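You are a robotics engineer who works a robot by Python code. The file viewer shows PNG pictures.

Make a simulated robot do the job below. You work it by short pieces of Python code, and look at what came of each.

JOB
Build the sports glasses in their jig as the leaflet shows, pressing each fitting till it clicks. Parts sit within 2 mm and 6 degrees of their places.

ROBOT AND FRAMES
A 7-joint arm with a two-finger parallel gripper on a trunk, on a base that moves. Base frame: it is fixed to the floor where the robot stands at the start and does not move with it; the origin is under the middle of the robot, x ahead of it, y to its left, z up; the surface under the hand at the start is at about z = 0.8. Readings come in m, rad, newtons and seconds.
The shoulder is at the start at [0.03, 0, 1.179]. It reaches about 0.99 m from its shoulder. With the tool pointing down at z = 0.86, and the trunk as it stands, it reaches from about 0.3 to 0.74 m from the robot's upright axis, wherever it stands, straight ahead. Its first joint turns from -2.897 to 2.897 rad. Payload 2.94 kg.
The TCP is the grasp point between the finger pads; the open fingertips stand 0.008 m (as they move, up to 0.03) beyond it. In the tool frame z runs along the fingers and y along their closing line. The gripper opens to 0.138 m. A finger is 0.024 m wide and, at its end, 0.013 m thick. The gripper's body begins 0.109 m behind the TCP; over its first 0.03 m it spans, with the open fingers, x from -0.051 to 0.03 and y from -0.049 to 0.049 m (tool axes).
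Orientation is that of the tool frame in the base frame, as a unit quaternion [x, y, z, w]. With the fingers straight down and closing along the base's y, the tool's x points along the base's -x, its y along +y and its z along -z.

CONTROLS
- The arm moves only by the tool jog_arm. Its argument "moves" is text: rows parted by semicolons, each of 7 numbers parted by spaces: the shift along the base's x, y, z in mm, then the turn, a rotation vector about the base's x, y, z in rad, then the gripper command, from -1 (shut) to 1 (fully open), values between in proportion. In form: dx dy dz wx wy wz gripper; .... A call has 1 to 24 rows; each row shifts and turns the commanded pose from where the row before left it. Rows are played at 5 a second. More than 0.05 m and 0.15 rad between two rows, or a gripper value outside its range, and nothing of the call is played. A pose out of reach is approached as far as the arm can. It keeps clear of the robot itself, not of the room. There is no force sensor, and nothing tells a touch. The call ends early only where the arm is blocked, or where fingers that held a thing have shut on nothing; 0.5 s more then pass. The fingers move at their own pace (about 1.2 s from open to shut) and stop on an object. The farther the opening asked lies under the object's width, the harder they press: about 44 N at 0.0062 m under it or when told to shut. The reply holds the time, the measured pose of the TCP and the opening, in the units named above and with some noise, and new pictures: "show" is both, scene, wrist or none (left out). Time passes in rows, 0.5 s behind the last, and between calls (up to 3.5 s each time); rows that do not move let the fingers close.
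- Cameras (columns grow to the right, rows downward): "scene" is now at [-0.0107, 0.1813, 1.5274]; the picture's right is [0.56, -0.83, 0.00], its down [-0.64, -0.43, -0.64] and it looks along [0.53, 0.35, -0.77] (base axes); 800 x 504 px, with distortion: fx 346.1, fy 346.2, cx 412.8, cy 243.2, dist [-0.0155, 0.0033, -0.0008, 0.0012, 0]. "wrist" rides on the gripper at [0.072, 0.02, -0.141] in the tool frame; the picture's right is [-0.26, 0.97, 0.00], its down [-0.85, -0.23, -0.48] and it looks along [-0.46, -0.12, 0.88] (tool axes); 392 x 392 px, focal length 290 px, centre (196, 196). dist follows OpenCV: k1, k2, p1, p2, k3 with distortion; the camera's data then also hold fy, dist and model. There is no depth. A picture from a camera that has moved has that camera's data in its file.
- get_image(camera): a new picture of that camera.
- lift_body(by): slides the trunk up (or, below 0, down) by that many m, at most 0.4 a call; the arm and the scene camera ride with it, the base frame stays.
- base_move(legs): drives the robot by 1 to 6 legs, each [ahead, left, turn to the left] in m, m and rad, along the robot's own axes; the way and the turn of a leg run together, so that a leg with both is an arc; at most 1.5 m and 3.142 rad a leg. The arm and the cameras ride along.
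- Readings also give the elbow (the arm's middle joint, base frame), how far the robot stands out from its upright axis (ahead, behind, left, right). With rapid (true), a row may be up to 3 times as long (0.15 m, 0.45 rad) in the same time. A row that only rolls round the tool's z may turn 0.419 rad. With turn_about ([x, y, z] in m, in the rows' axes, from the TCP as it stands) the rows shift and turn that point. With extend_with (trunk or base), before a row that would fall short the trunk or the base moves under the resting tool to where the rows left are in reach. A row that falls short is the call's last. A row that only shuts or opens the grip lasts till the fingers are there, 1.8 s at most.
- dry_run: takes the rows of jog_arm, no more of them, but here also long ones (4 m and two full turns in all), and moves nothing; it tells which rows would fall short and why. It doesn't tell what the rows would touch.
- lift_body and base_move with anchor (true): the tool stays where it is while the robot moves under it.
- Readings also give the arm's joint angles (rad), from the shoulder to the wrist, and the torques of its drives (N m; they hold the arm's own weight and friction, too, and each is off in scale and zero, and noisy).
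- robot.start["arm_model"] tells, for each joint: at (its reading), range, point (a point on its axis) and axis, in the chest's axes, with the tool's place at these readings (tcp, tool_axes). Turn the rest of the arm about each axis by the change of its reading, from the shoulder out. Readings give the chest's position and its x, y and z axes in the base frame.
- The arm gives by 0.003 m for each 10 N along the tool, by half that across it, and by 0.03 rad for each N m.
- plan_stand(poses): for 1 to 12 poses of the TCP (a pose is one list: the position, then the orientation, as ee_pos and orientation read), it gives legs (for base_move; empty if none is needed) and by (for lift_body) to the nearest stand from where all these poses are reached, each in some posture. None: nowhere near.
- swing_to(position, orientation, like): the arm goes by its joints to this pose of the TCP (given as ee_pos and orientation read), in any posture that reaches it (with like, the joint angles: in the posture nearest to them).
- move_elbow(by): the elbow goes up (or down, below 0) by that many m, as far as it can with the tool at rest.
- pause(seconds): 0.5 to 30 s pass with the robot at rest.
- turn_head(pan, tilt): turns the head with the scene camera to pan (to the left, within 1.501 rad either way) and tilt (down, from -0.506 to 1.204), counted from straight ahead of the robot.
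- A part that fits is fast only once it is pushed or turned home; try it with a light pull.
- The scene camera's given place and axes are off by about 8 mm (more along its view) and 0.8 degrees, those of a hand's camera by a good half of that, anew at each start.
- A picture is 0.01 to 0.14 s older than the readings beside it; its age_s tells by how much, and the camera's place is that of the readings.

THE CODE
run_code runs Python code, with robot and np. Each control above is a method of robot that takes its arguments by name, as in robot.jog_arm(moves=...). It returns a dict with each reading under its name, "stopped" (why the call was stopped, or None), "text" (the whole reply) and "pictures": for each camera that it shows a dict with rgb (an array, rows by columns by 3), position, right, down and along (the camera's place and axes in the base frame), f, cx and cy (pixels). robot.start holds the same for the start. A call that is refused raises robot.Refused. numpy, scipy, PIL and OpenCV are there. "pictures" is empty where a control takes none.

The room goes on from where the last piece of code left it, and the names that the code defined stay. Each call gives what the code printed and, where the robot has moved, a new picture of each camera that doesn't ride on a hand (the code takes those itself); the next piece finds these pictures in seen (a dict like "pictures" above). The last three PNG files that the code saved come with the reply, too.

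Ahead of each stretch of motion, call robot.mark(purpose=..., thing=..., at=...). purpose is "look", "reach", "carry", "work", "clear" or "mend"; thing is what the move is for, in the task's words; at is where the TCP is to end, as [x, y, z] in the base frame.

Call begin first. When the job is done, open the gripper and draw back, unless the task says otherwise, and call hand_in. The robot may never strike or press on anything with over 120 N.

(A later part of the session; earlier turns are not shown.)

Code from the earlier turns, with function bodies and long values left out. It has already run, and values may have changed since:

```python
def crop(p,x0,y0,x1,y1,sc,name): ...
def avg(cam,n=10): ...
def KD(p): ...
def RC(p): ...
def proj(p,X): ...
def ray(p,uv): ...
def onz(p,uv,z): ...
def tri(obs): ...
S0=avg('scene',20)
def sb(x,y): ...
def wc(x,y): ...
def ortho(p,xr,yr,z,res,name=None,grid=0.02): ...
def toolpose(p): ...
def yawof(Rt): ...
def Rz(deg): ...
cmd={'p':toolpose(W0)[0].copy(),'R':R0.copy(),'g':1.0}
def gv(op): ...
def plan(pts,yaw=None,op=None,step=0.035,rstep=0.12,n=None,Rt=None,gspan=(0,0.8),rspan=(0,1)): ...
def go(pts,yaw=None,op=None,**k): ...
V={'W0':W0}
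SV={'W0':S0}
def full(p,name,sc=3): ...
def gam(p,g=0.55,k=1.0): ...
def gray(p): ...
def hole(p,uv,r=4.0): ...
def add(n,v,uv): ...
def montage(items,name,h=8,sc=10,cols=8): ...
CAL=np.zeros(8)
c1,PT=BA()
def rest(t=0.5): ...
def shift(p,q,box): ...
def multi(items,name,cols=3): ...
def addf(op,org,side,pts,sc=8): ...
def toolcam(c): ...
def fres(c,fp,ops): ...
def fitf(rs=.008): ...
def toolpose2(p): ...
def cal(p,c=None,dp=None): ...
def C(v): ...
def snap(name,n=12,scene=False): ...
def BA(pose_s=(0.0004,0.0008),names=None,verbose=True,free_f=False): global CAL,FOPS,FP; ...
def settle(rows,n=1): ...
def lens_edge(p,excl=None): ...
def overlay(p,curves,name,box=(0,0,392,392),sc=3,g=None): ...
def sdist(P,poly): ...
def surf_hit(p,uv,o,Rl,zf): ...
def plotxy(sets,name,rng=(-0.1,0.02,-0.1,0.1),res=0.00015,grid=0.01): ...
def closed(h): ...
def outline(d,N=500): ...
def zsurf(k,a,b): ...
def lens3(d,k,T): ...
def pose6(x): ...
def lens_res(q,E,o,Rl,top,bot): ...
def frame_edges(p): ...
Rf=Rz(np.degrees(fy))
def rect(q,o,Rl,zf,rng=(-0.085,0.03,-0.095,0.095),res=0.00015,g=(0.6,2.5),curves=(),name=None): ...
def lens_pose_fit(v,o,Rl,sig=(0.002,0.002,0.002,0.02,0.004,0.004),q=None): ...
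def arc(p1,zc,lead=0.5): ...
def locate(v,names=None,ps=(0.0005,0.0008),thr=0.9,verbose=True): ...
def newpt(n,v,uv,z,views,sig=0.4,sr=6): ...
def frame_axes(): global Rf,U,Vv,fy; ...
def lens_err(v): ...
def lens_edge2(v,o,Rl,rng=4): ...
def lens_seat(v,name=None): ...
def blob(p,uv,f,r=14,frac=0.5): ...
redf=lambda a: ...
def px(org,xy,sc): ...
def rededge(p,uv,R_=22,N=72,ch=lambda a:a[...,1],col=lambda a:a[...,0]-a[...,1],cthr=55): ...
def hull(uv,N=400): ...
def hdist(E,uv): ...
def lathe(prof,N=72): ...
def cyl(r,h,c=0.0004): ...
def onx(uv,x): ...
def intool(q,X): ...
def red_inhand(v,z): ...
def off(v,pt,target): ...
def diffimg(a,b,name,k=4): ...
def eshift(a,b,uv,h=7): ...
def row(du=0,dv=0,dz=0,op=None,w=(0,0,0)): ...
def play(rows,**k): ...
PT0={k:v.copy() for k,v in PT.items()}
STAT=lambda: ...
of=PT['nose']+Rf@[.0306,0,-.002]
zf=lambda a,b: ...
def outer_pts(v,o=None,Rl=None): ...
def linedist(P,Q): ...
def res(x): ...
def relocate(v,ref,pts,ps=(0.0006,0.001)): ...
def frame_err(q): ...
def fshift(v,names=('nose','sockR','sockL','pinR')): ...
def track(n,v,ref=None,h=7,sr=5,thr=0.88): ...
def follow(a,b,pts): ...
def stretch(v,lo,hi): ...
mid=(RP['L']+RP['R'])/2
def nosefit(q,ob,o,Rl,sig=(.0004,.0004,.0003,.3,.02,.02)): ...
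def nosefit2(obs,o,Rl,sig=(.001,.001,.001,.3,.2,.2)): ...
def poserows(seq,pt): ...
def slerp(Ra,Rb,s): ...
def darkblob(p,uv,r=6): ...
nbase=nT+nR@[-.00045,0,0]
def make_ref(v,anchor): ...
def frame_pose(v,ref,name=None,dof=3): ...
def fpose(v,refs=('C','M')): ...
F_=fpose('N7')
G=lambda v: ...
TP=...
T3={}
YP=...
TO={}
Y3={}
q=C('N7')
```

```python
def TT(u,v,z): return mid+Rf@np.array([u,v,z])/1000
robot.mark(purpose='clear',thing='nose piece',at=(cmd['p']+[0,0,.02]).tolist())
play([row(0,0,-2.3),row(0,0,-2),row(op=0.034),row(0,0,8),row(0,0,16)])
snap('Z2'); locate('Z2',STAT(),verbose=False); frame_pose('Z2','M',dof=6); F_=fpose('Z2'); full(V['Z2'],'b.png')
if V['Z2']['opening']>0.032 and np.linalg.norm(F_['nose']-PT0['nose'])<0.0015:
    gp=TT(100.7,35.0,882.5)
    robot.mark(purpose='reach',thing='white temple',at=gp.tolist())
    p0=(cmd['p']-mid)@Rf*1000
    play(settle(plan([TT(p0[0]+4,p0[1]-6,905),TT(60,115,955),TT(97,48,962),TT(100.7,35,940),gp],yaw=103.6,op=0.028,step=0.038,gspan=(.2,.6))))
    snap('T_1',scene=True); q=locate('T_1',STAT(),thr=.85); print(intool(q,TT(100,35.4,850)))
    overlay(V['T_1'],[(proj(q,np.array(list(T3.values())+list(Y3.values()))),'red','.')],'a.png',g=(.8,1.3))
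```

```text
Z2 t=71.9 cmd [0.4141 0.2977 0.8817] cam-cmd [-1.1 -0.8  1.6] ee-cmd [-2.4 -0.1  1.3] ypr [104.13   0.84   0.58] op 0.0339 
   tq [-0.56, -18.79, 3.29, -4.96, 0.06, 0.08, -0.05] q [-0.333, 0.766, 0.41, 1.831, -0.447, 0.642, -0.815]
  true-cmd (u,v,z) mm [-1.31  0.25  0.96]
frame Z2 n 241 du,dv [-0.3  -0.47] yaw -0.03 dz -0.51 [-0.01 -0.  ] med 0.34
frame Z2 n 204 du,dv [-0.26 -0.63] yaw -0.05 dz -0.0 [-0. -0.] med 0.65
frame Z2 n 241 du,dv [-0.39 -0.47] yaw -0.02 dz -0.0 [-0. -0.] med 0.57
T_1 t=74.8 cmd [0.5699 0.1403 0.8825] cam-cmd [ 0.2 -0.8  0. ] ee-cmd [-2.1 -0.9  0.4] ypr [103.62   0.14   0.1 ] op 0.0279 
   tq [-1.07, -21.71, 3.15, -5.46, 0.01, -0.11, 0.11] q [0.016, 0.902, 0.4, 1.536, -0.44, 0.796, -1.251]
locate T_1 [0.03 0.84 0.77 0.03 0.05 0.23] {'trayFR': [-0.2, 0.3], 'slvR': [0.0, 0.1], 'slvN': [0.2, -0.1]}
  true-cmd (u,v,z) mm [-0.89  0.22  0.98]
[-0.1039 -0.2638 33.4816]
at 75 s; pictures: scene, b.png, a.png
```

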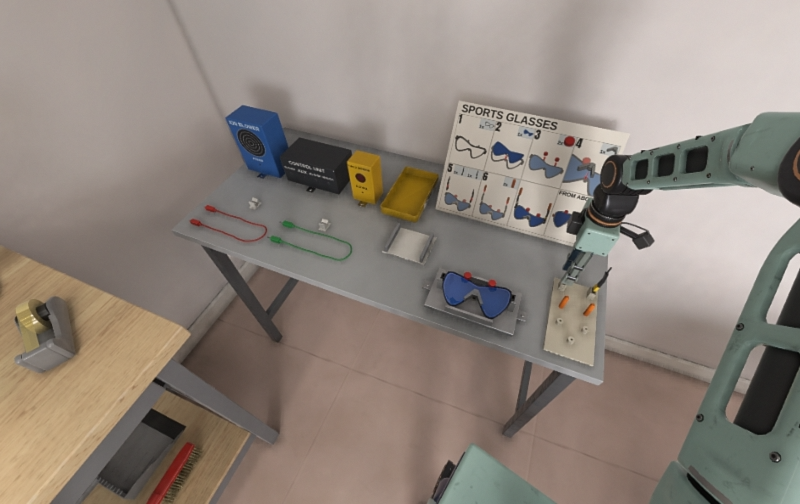

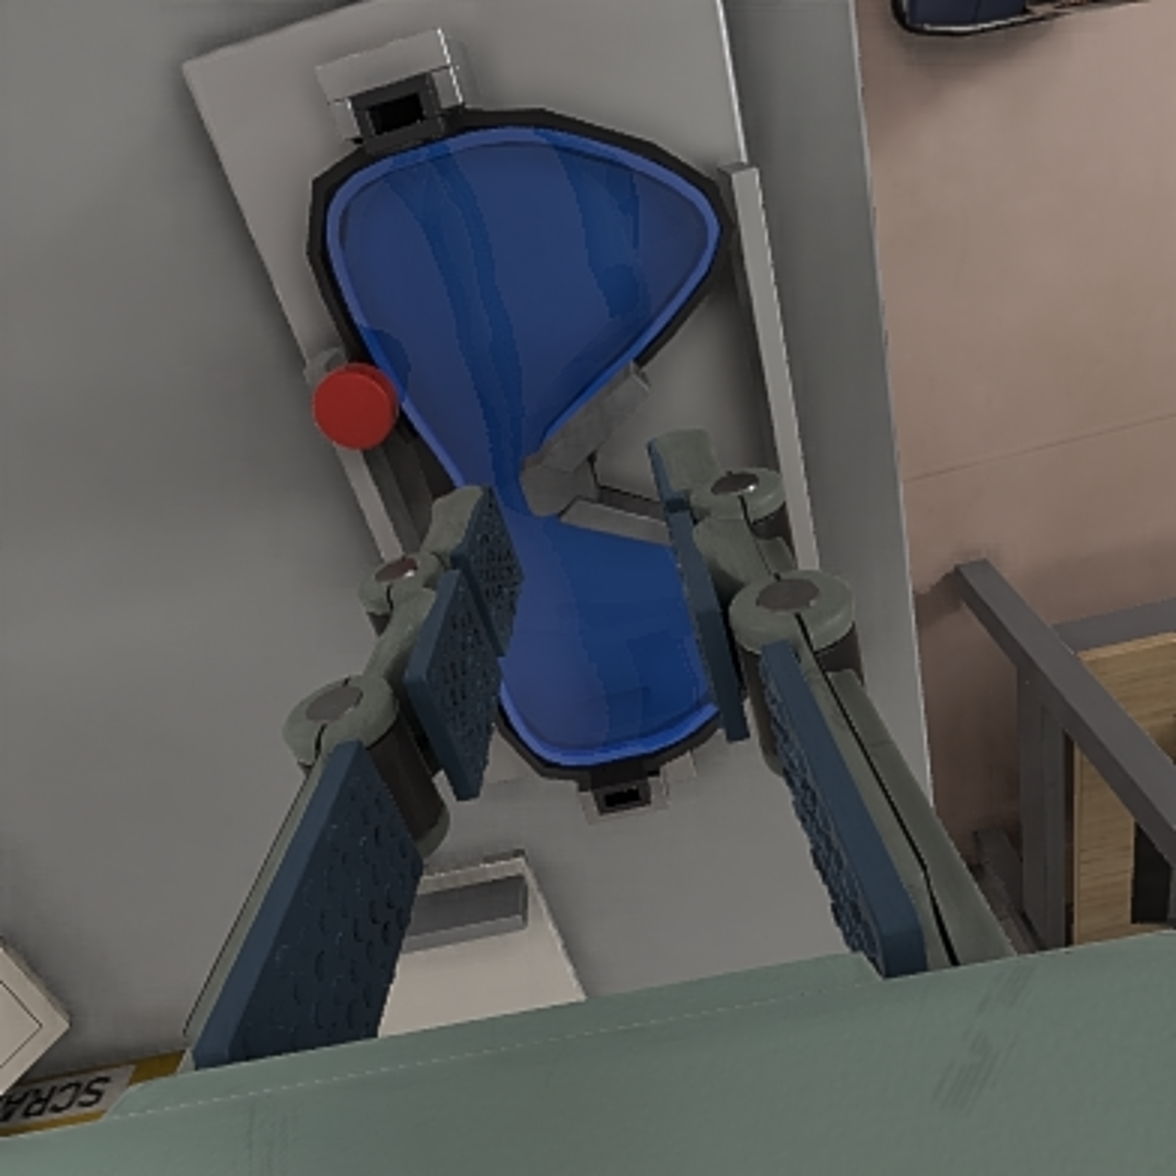

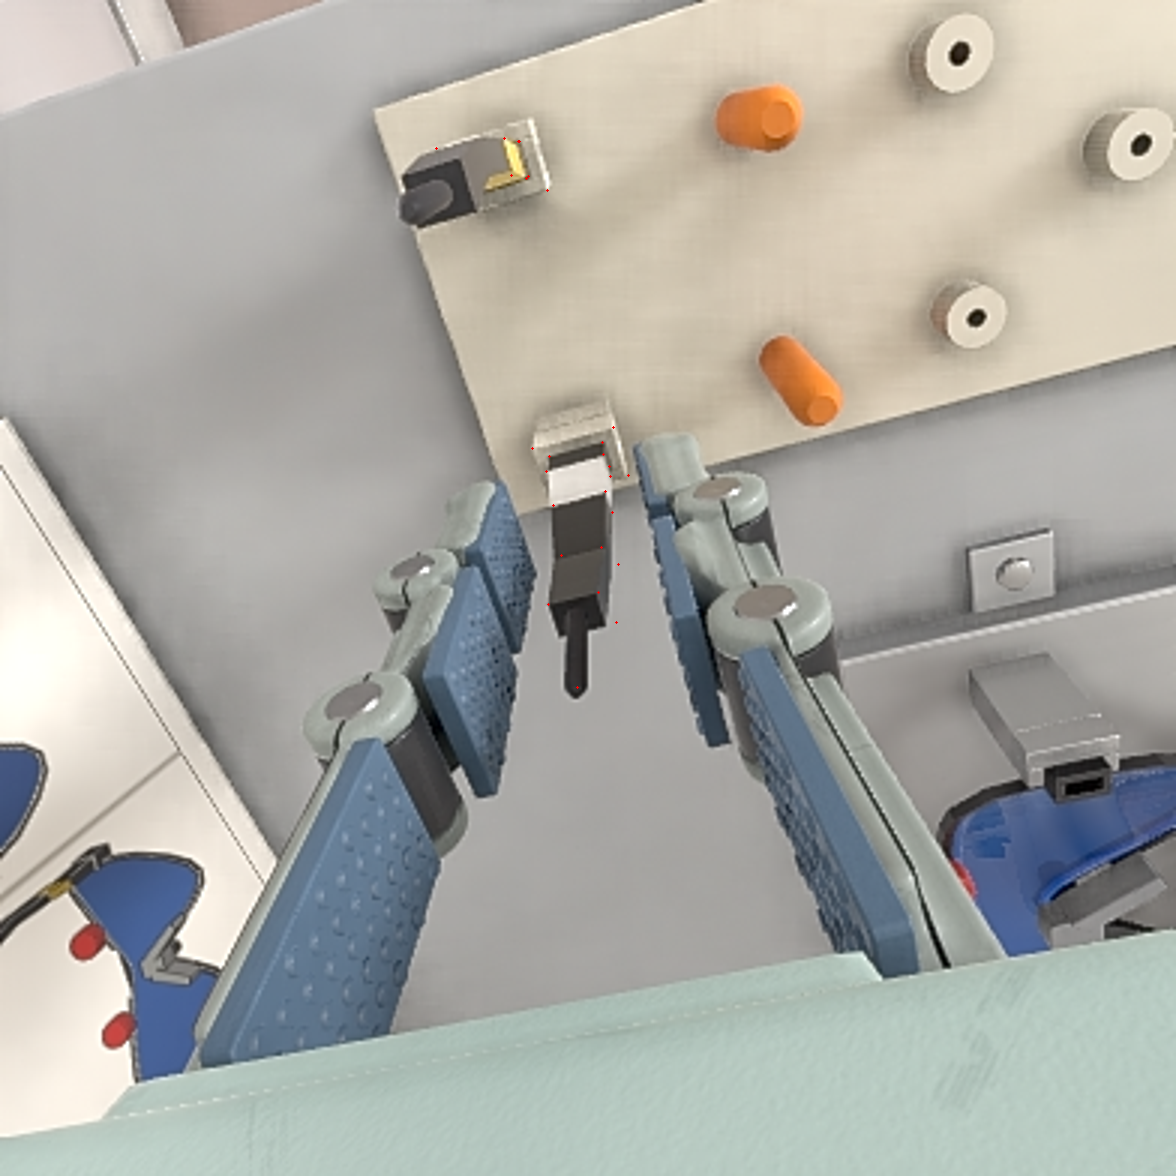

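```python
play([row(op=0.014),row(op=0.0)])
snap('T_2'); q=locate('T_2',STAT(),thr=.85)
if 0.008<V['T_2']['opening']<0.014:
    hp=F_['sockL']+Rf@[.0005,.0018,0]; hp[2]=0.936
    robot.mark(purpose='carry',thing='white temple',at=[hp[0],hp[1],0.912])
    p0=cmd['p'].copy()
    play(settle(plan([p0+[0,0,.02]]+arc(hp,0.955),step=0.032)))
    snap('T_3',scene=True); q=locate('T_3',STAT())
    full(V['T_3'],'a.png')
    multi([(gam(V[v],.6,1.5),(170,125,220,240),9) for v in ['T_1','T_2','T_3']],'b.png',3)
```

```text
T_2 t=75.7 cmd [0.5699 0.1403 0.8825] cam-cmd [ 0.2 -0.8  0. ] ee-cmd [-2.  -0.9  0.4] ypr [103.62   0.14   0.1 ] op 0.0119 
   tq [-0.89, -21.48, 3.14, -5.6, 0.02, -0.02, 0.04] q [0.016, 0.902, 0.4, 1.536, -0.44, 0.796, -1.251]
locate T_2 [0.15 0.88 0.89 0.11 0.07 0.04] {'jigFR': [-0.2, 0.4], 'trayFR': [-0.0, 0.2], 'slvR': [0.0, -0.0], 'slvN': [0.1, -0.2]}
  true-cmd (u,v,z) mm [-0.72  0.22  1.1 ]
T_3 t=79.4 cmd [0.4046 0.3804 0.936 ] cam-cmd [ 0.  -1.   0.2] ee-cmd [-0.4 -0.3 -1. ] ypr [103.66   0.1    0.04] op 0.0119 
   tq [-0.34, -18.87, 3.35, -5.62, 0.0, -0.05, 0.05] q [-0.476, 0.761, 0.445, 1.639, -0.41, 0.838, -0.717]
locate T_3 [-0.    0.58 -0.02  0.13  0.05 -0.05] {'jigFL': [0.3, 0.0], 'jigNL': [0.3, -0.2], 'wallNL': [-0.9, 0.4], 'standNL': [0.6, 1.0], 'leafC': [-0.7, -0.6]}
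  true-cmd (u,v,z) mm [-0.22 -0.03 -0.44]
at 79 s; pictures: scene, a.png, b.png
```

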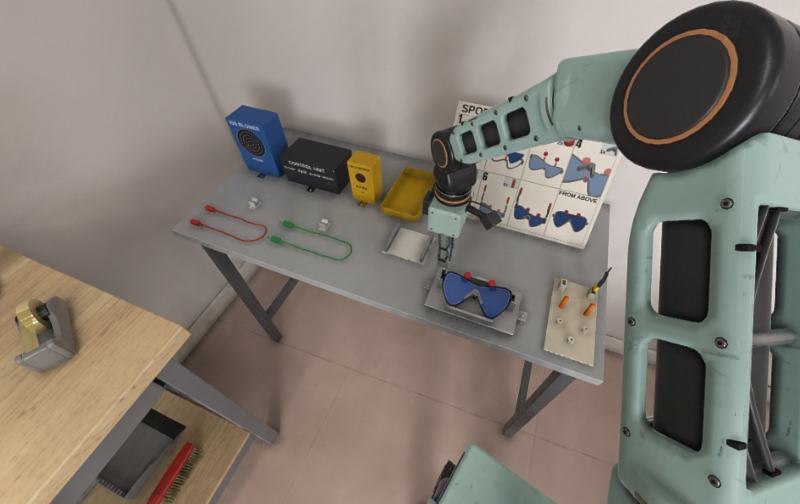

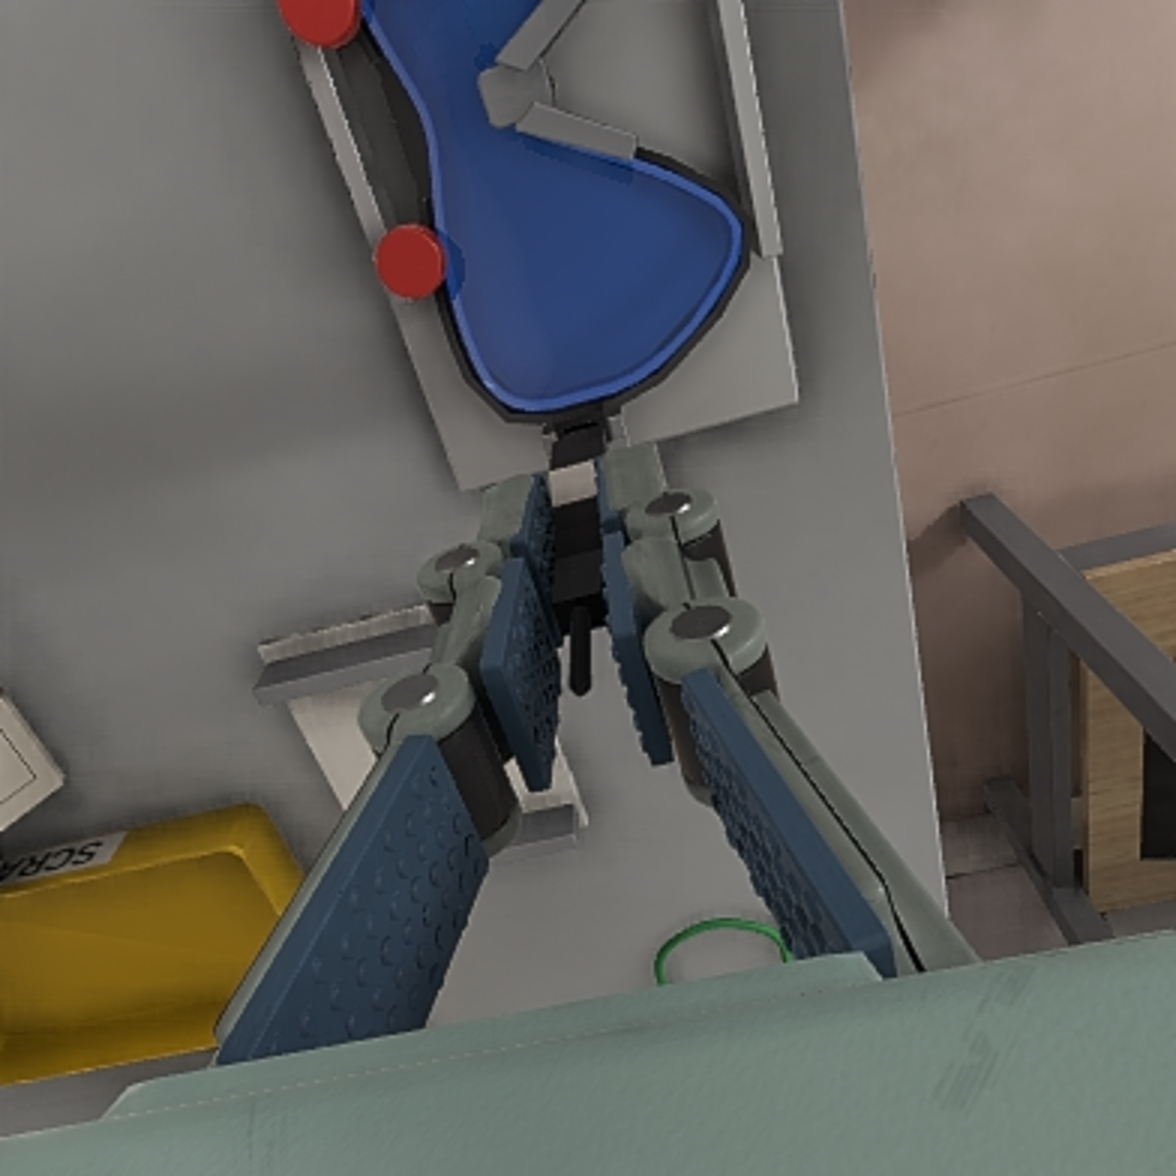

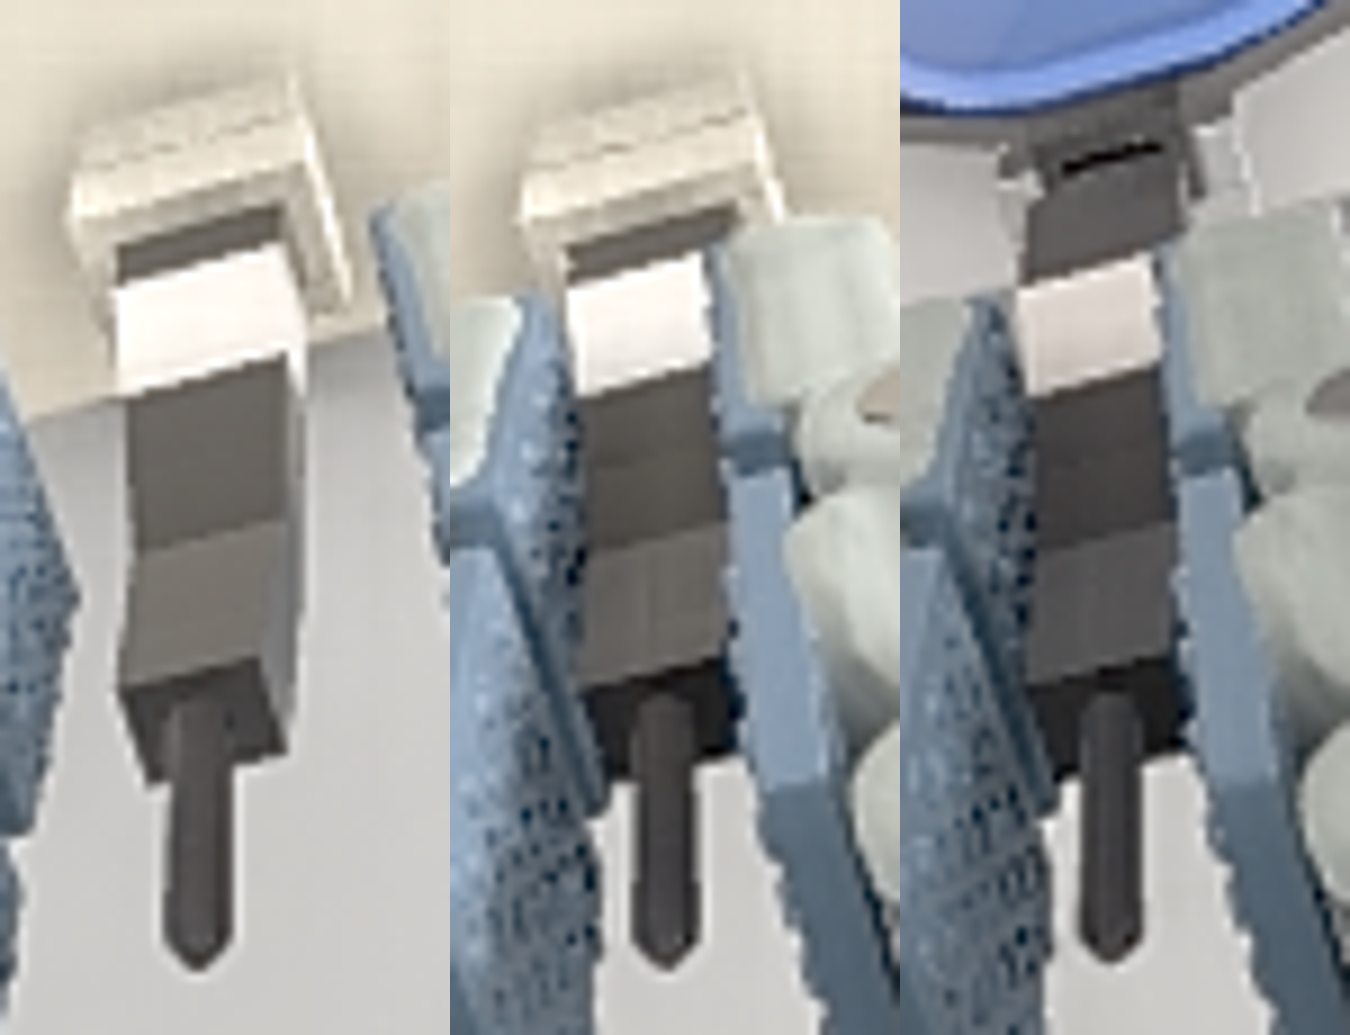

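```python
V['T_3']['rgb']=avg('wrist',40)['rgb']; SV['T_3']=avg('scene',30)
multi([(stretch('T_3',5,75),(175,130,213,165),19),(stretch('D',5,75),(229,150,267,185),19)],'a.png',2)
multi([(gam(SV['T_3'],.7,1.5),(428,240,463,285),18),(gam(SV['T_1'],.7,1.5),(428,240,463,285),18)],'b.png',2)
for r in ['C','D']: F_=frame_pose('T_3',r)
```

```text
frame T_3 n 108 du,dv [-0.29 -0.12] yaw -0.34 dz -0.0 [-0. -0.] med 0.49
frame T_3 n 125 du,dv [-0.34 -0.19] yaw -0.05 dz -0.0 [-0. -0.] med 0.22
at 79 s; pictures: a.png, b.png
```

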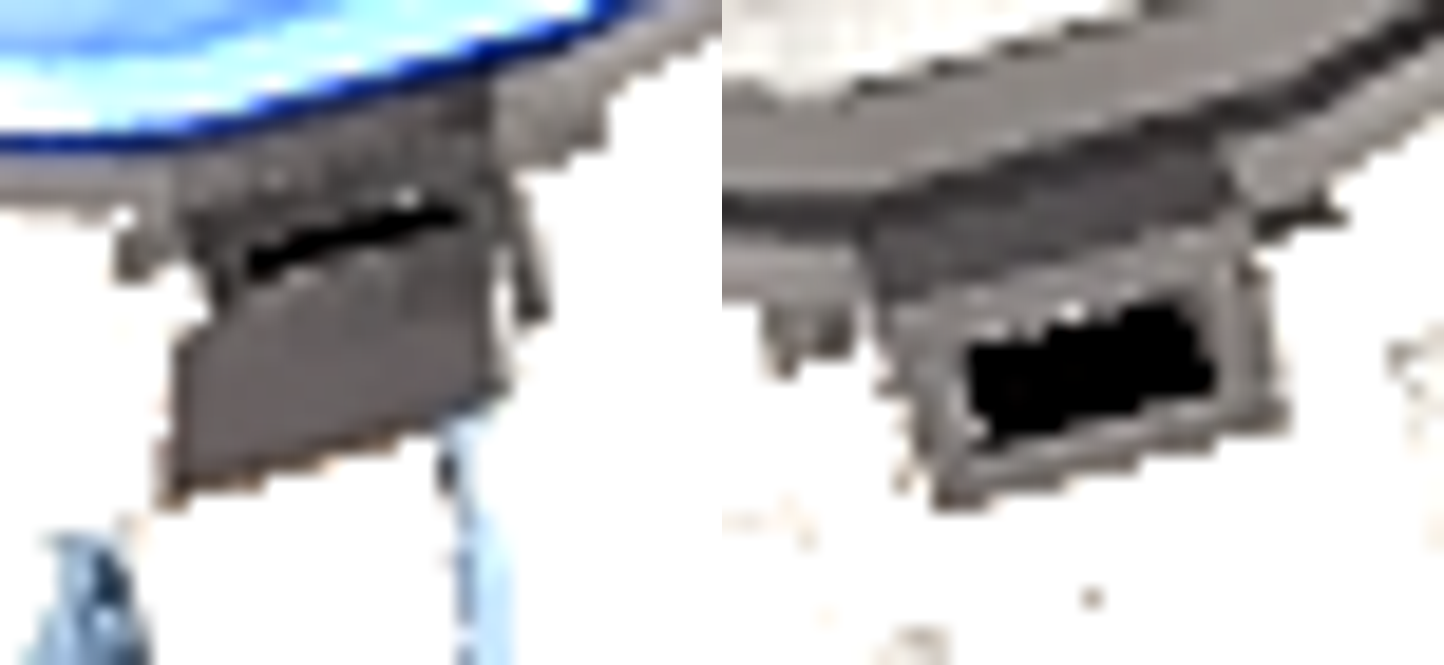

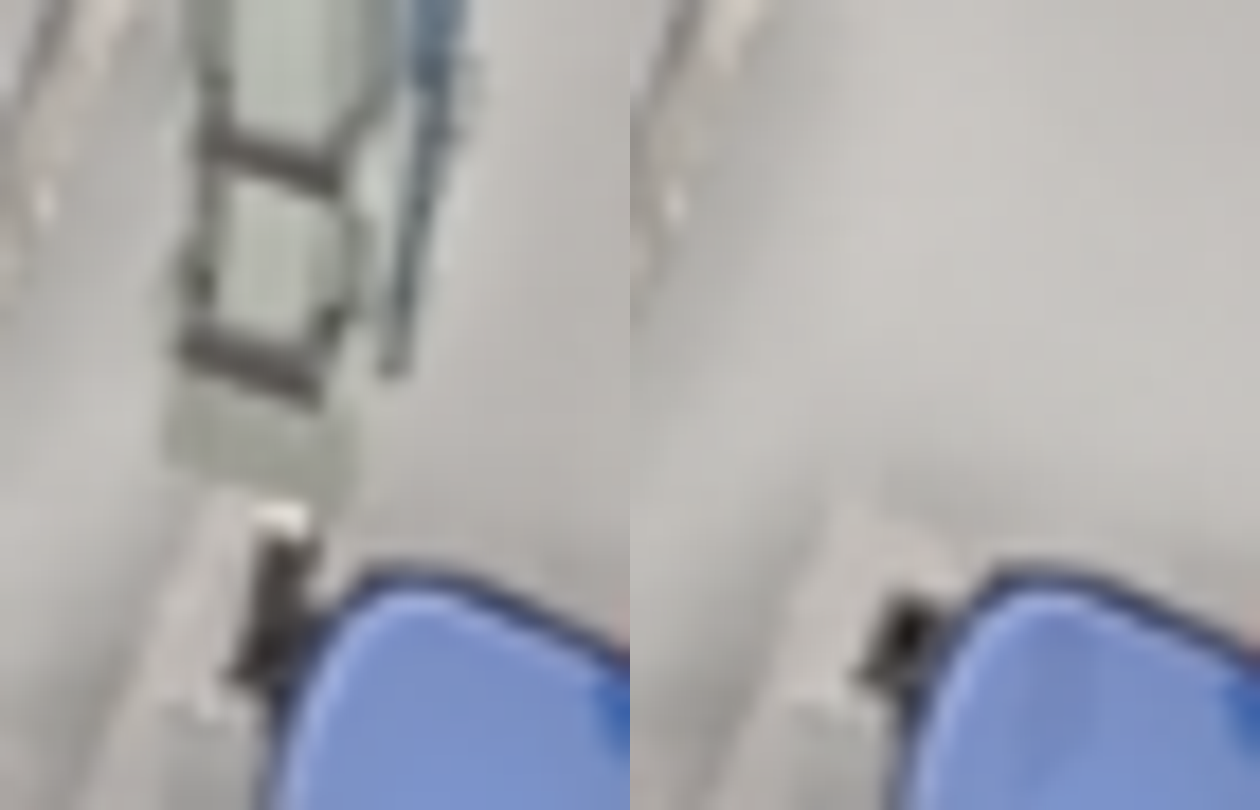

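```python
q1=C('T_1'); ax0=intool(q1,TT(100.05,33.45,822))/1000; axd=q1['Rt'].T@[0,0,-1]; print(ax0*1000,axd)
tc=toolcam(CAL)
for nm,xy in [('fr',(115,247)),('nr',(281,205))]: print(nm,(onz(q1,px((170,125),xy,9),.822)-mid)@Rf*1000)
for nm,xy in [('h fr',(70,222)),('h nl',(352,305))]: print(nm,(onz(q1,px((170,125),xy,9),.822)-mid)@Rf*1000)
print('band',eshift('T_1','T_3',(187,156),4),'pin',eshift('T_1','T_3',(192,228),6))
xs=ax0[0]
print('shoulder',onx(px((175,130),(178,345),19),xs+.0033))
print('tenon',onx(px((175,130),(250,285),19),xs+.0017),onx(px((175,130),(462,228),19),xs+.0017))
q=C('T_3'); print('socket edge',(onz(q,px((175,130),(245,256),19),.8505)-F_['sockL'])@Rf*1000,(onz(q,px((175,130),(460,200),19),.8505)-F_['sockL'])@Rf*1000)
ax=ax0+[0,.0002,0]; e=off('T_3',ax+axd*.02,F_['sockL'])
```

```text
[ 1.9118 -0.367  61.4768] [ 0.0023 -0.0021  1.    ]
fr [107.2138  30.0847 822.    ]
nr [ 93.2859  30.2693 822.    ]
h fr [110.106   27.0702 822.    ]
h nl [ 89.8942  40.1186 822.    ]
band [ 1.2158 -0.0971] pin [ 1.3481 -0.6389]
shoulder [ 5.2118 -6.6894 70.5665]
tenon [ 3.6118 -4.4434 80.8861] [ 3.6118  4.7212 80.8119]
socket edge [ 4.9353 -2.0639 -0.0238] [-4.48   -1.9822 -0.0238]
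T_3 part - target (u,v,z) mm [ 0.36 -0.44  3.55]
at 79 s; pictures: none, as the robot has not moved
```

```python
ax=ax0+[0,.0005,0]; tenon=ax+axd*.0195
robot.mark(purpose='work',thing='white temple',at=(cmd['p']+[0,0,-.014]).tolist())
play([row(0,.3,-1.5),row(0,0,-2),row(0,0,-2.5),row(0,0,-2.5)])
snap('T_4'); locate('T_4',STAT(),verbose=False); F_=frame_pose('T_4','D'); e=off('T_4',tenon,F_['sockL'])
print('band',eshift('T_3','T_4',(189,156),4),'pin',eshift('T_3','T_4',(193,228),5))
multi([(gam(V[v],.6,1.5),(170,125,220,240),9) for v in ['T_3','T_4']],'b.png',2)
```

```text
T_4 t=80.5 cmd [0.4046 0.3807 0.9275] cam-cmd [-1.  -0.8  0.6] ee-cmd [ 0.4  0.5 -0.4] ypr [103.6    0.13  -0.  ] op 0.0119 
   tq [-1.12, -20.62, 2.73, -5.2, 0.0, -0.08, 0.05] q [-0.48, 0.775, 0.44, 1.641, -0.415, 0.822, -0.714]
  true-cmd (u,v,z) mm [-0.31 -0.19 -0.3 ]
frame T_4 n 125 du,dv [-0.11  0.08] yaw 0.2 dz -0.0 [-0.  0.] med 0.25
T_4 part - target (u,v,z) mm [ 0.04 -0.55 -4.3 ]
band [ 0.0335 -0.0086] pin [-0.0071 -0.0359]
at 81 s; pictures: scene, b.png
```

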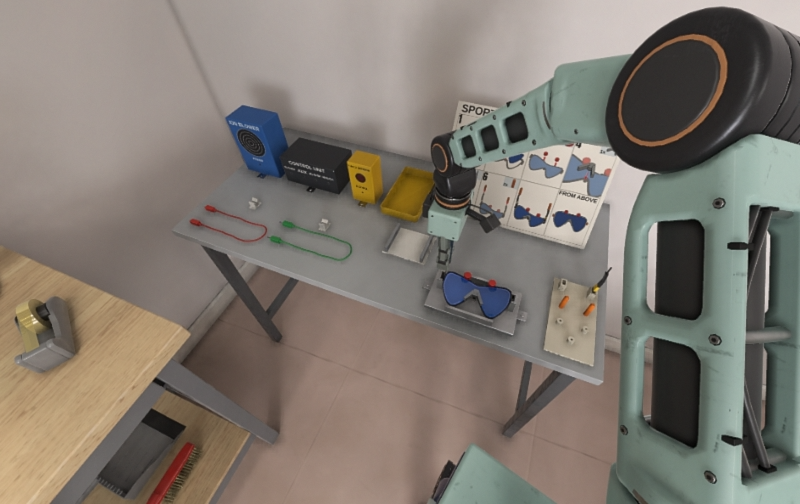

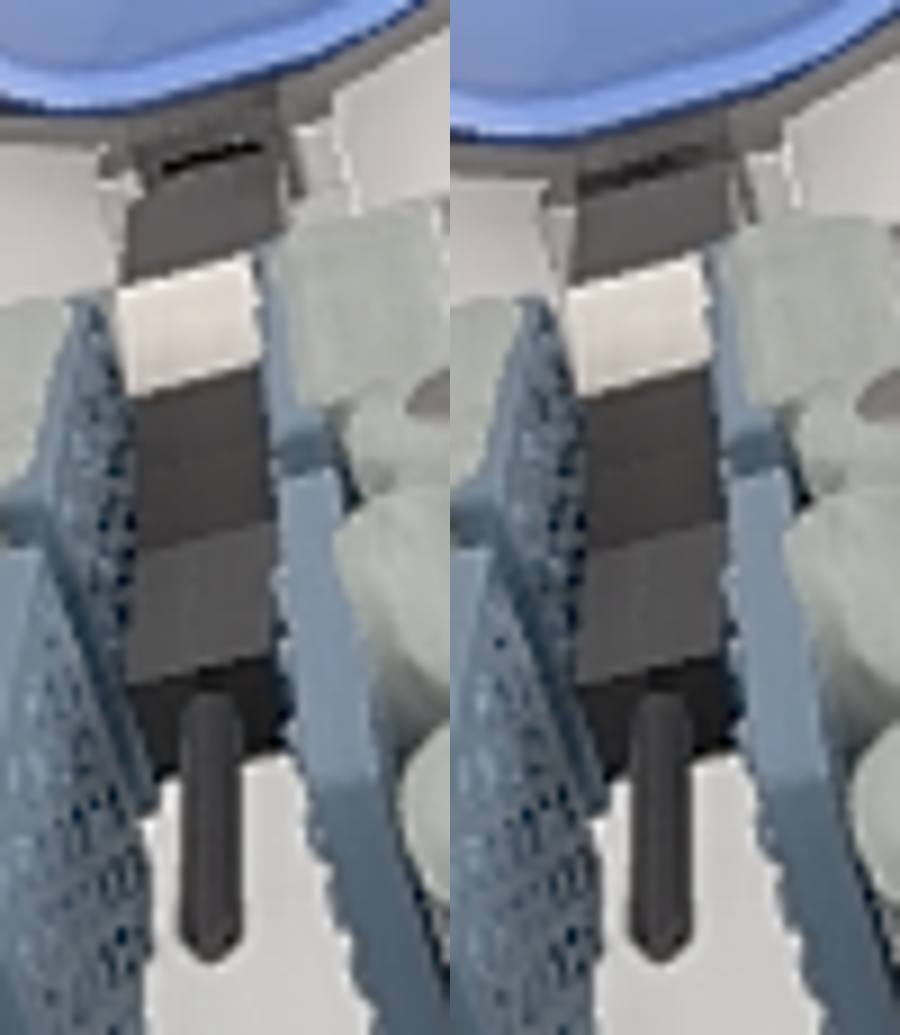

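```python
play([row(0,0,-3),row(0,0,-3),row(0,0,-2.5),row(0,0,-2)])
snap('T_5'); locate('T_5',STAT(),verbose=False); F_=frame_pose('T_5','D'); e=off('T_5',tenon,F_['sockL'])
print('band',eshift('T_3','T_5',(189,156),4),'pin',eshift('T_3','T_5',(193,228),5))
multi([(gam(V[v],.6,1.5),(170,125,220,240),9) for v in ['T_4','T_5']],'b.png',2)
```

```text
T_5 t=81.4 cmd [0.4046 0.3807 0.917 ] cam-cmd [-0.8 -1.   7.1] ee-cmd [-0.2  0.2  6.3] ypr [103.67   0.25   0.07] op 0.0119 
   tq [-0.76, -13.98, 1.49, -4.11, -0.33, -0.28, 0.04] q [-0.485, 0.785, 0.435, 1.637, -0.419, 0.815, -0.71]
  true-cmd (u,v,z) mm [-0.11 -0.16  6.23]
frame T_5 n 125 du,dv [-0.06 -0.15] yaw 0.03 dz 0.0 [0. 0.] med 0.38
T_5 part - target (u,v,z) mm [-0.18 -0.22 -8.27]
band [ 0.1199 -0.0625] pin [-0.0834  0.2437]
at 81 s; pictures: scene, b.png
```

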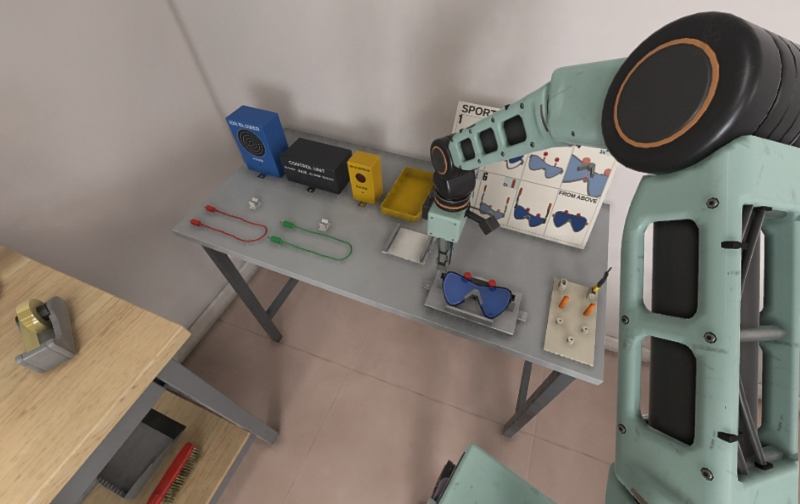

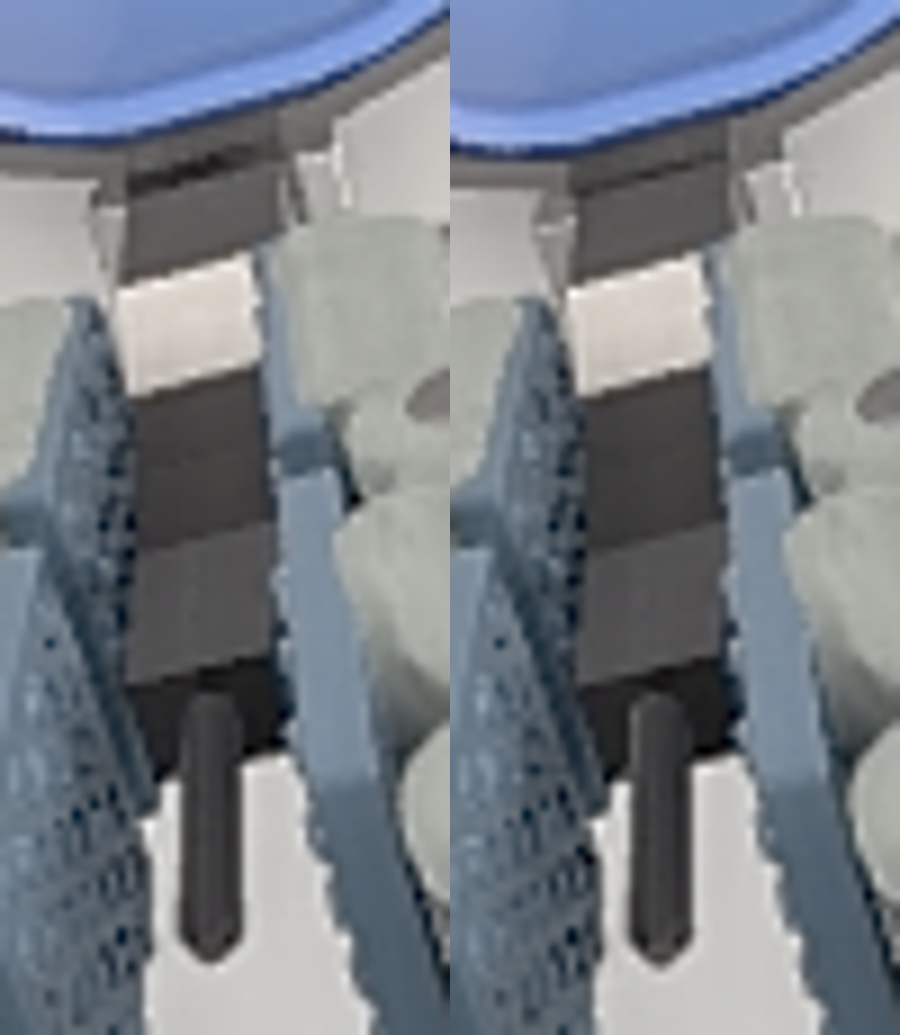

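```python
play([row(0,0,-2),row(0,0,-1.5)])
snap('T_6'); locate('T_6',STAT(),verbose=False); e=off('T_6',tenon,F_['sockL'])
up=(C('T_6')['t'][2]+0.0032-cmd['p'][2])*1000
play([row(0,0,up*.38),row(0,0,up*.36),row(0,0,up*.26)])
snap('T_7'); locate('T_7',STAT(),verbose=False); e=off('T_7',tenon,F_['sockL'])
follow('T_6','T_7',[('rim far corner',of+Rf@[.003,.072,.020],7),('lobe',of+Rf@[-.074,.046,.007],7),('redL',F_['pinL']+[0,0,.005],14),('jigFL',PT['jigFL'],7),('jigNL',PT['jigNL'],7)])
diffimg('T_6','T_7','a.png',3)
multi([(gam(V[v],.6,1.8),(170,125,220,170),9) for v in ['T_5','T_6','T_7']],'b.png',3)
```

```text
T_6 t=81.9 cmd [0.4046 0.3807 0.9135] cam-cmd [-0.7 -0.8 10.5] ee-cmd [-0.2  0.4  9.7] ypr [103.65   0.19   0.12] op 0.0119 
   tq [-0.89, -10.98, 0.94, -2.66, -0.37, -0.67, 0.04] q [-0.485, 0.787, 0.435, 1.635, -0.421, 0.815, -0.71]
  true-cmd (u,v,z) mm [0.05 0.09 9.46]
T_6 part - target (u,v,z) mm [ 0.06  0.09 -8.54]
T_7 t=82.8 cmd [0.4046 0.3807 0.9262] cam-cmd [-0.2 -0.4  1.5] ee-cmd [0.6 0.5 0.9] ypr [103.6    0.07   0.08] op 0.0119 
   tq [-0.5, -19.89, 3.35, -5.78, 0.03, 0.03, 0.02] q [-0.48, 0.775, 0.44, 1.639, -0.415, 0.82, -0.714]
  true-cmd (u,v,z) mm [-0.08  0.29  0.92]
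T_7 part - target (u,v,z) mm [ 0.07  0.2  -4.42]
   rim far corner seen shift [-0.19 -0.05] if it stayed [ 0.49 -1.73]
   lobe seen shift [-0.26  0.27] if it stayed [-0.89 -0.8 ]
   redL seen shift [0.15 0.13] if it stayed [ 0.99 -0.94]
   jigFL seen shift [ 0.26 -1.95] if it stayed [ 0.62 -1.73]
   jigNL seen shift [-1.1  -1.32] if it stayed [-0.9  -1.42]
at 83 s; pictures: scene, a.png, b.png
```

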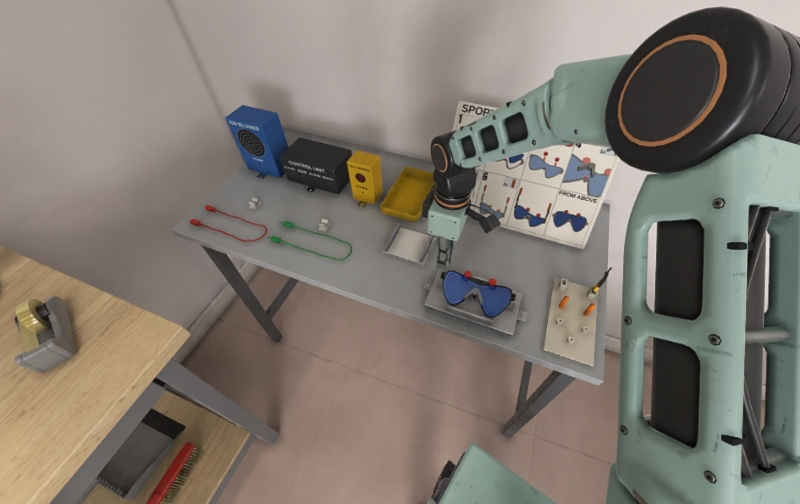

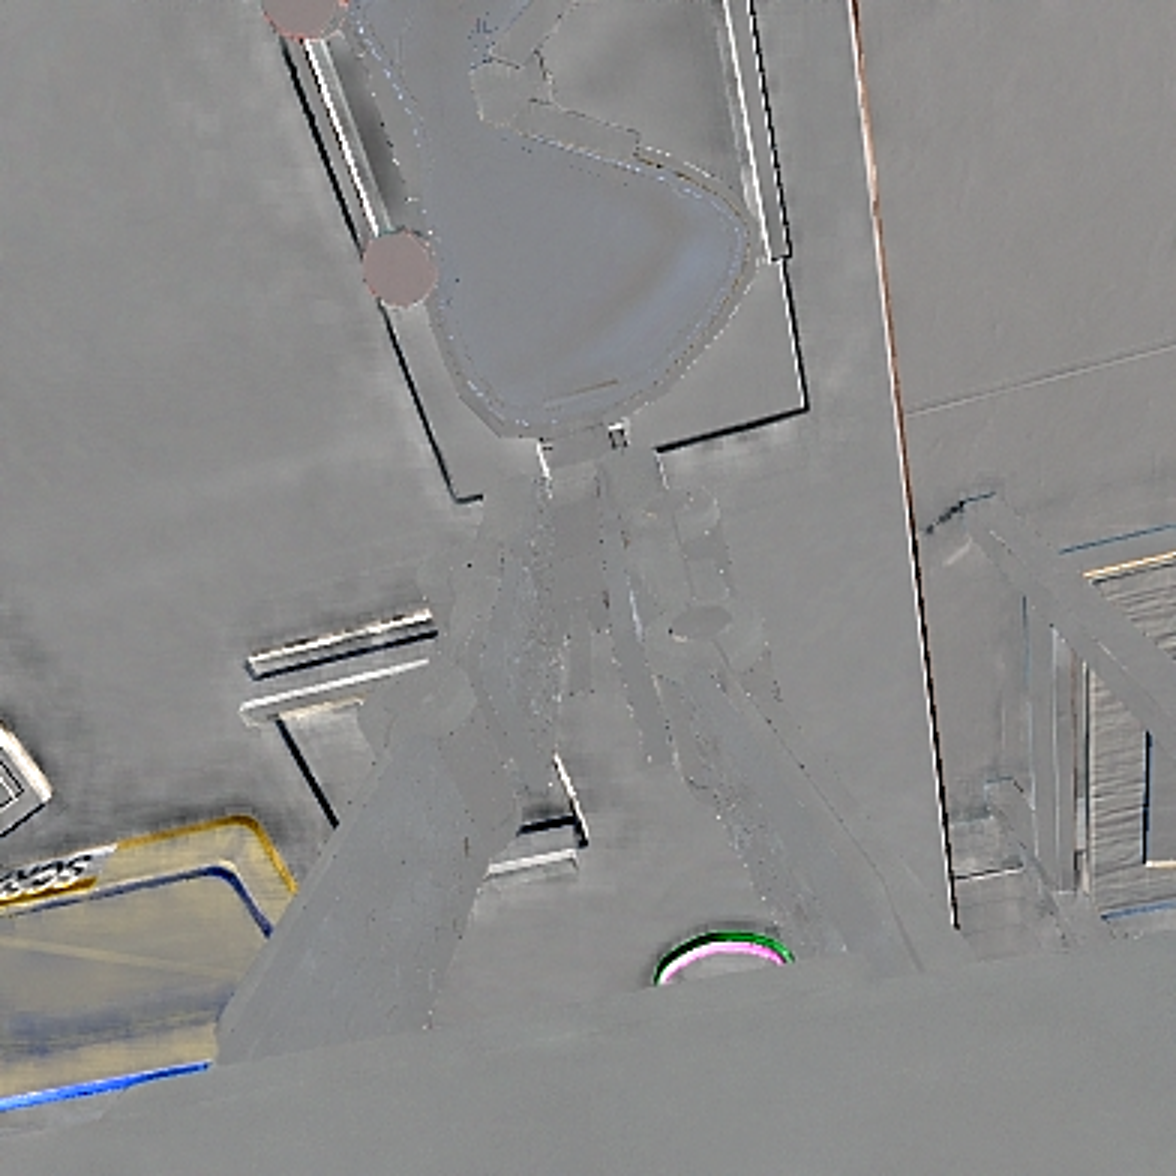

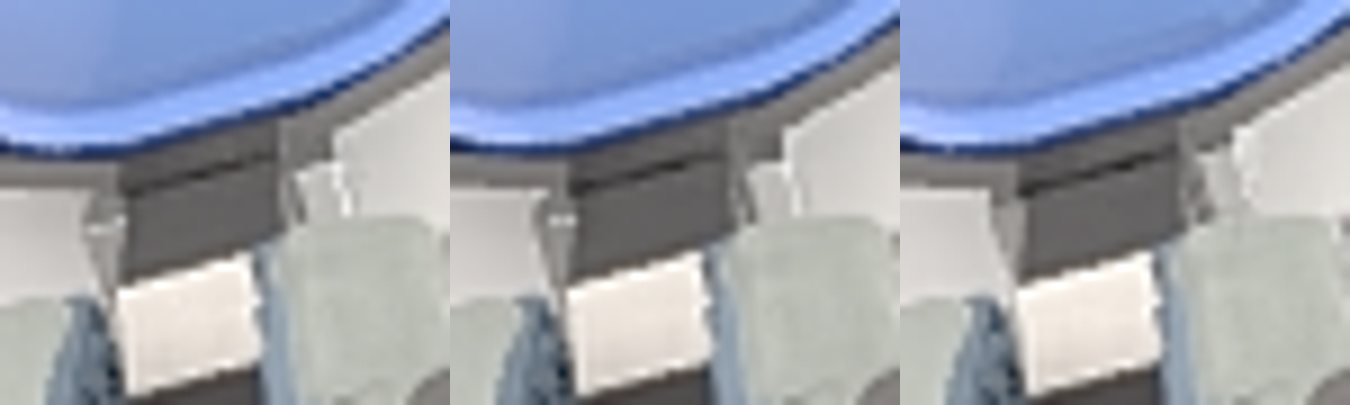

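```python
robot.mark(purpose='clear',thing='white temple',at=(cmd['p']+Rf@[0,-.03,0]).tolist())
play([row(0,0,-2.5),row(0,0,-2.2),row(op=0.028),row(0,-9,1),row(0,-21,2)])
snap('Z3'); locate('Z3',STAT(),verbose=False); frame_pose('Z3','D',dof=6); F_=frame_pose('Z3','D'); full(V['Z3'],'b.png')
if V['Z3']['opening']>0.026 and np.linalg.norm(F_['nose']-PT0['nose'])<0.0015:
    gp=TT(100.5,-35.2,883.0)
    robot.mark(purpose='reach',thing='yellow temple',at=gp.tolist())
    p0=(cmd['p']-mid)@Rf*1000
    play(settle(plan([TT(p0[0]+6,p0[1]-25,924),TT(85,110,908),TT(100.5,25,893),gp],step=0.038)))
    snap('T_8',scene=True); q=locate('T_8',STAT(),thr=.85); print(intool(q,TT(100,-35.4,850)))
    overlay(V['T_8'],[(proj(q,np.array(list(Y3.values()))),'red','.')],'a.png',g=(.8,1.3))
```

```text
Z3 t=84.6 cmd [0.4115 0.3515 0.9245] cam-cmd [-1.4  0.4  2.1] ee-cmd [-1.4 -0.3  0.9] ypr [103.6    0.15   0.12] op 0.0278 
   tq [-1.31, -18.74, 2.66, -5.51, -0.04, 0.03, 0.07] q [-0.421, 0.744, 0.44, 1.707, -0.415, 0.784, -0.754]
  true-cmd (u,v,z) mm [-0.6   0.15  1.35]
frame Z3 n 114 du,dv [ 0.12 -0.62] yaw 0.14 dz 1.22 [ 0.02 -0.07] med 0.41
frame Z3 n 113 du,dv [ 0.04 -0.2 ] yaw 0.01 dz 0.0 [0. 0.] med 0.63
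T_8 t=87.4 cmd [0.5861 0.0719 0.883 ] cam-cmd [-1.9 -2.4  0.5] ee-cmd [-0.9 -0.2 -0.2] ypr [103.6    0.29   0.33] op 0.0278 
   tq [-1.23, -21.16, 3.41, -5.66, -0.04, -0.1, 0.12] q [0.152, 0.909, 0.41, 1.524, -0.445, 0.805, -1.381]
locate T_8 [ 0.46 -0.41  0.27 -0.04 -0.12  0.4 ] {'trayFR': [-0.5, 0.4], 'slvR': [0.0, -0.1], 'slvN': [0.1, -0.2]}
  true-cmd (u,v,z) mm [-1.32 -1.49  0.43]
[-1.0594 -0.9413 33.4374]
at 87 s; pictures: scene, b.png, a.png
```

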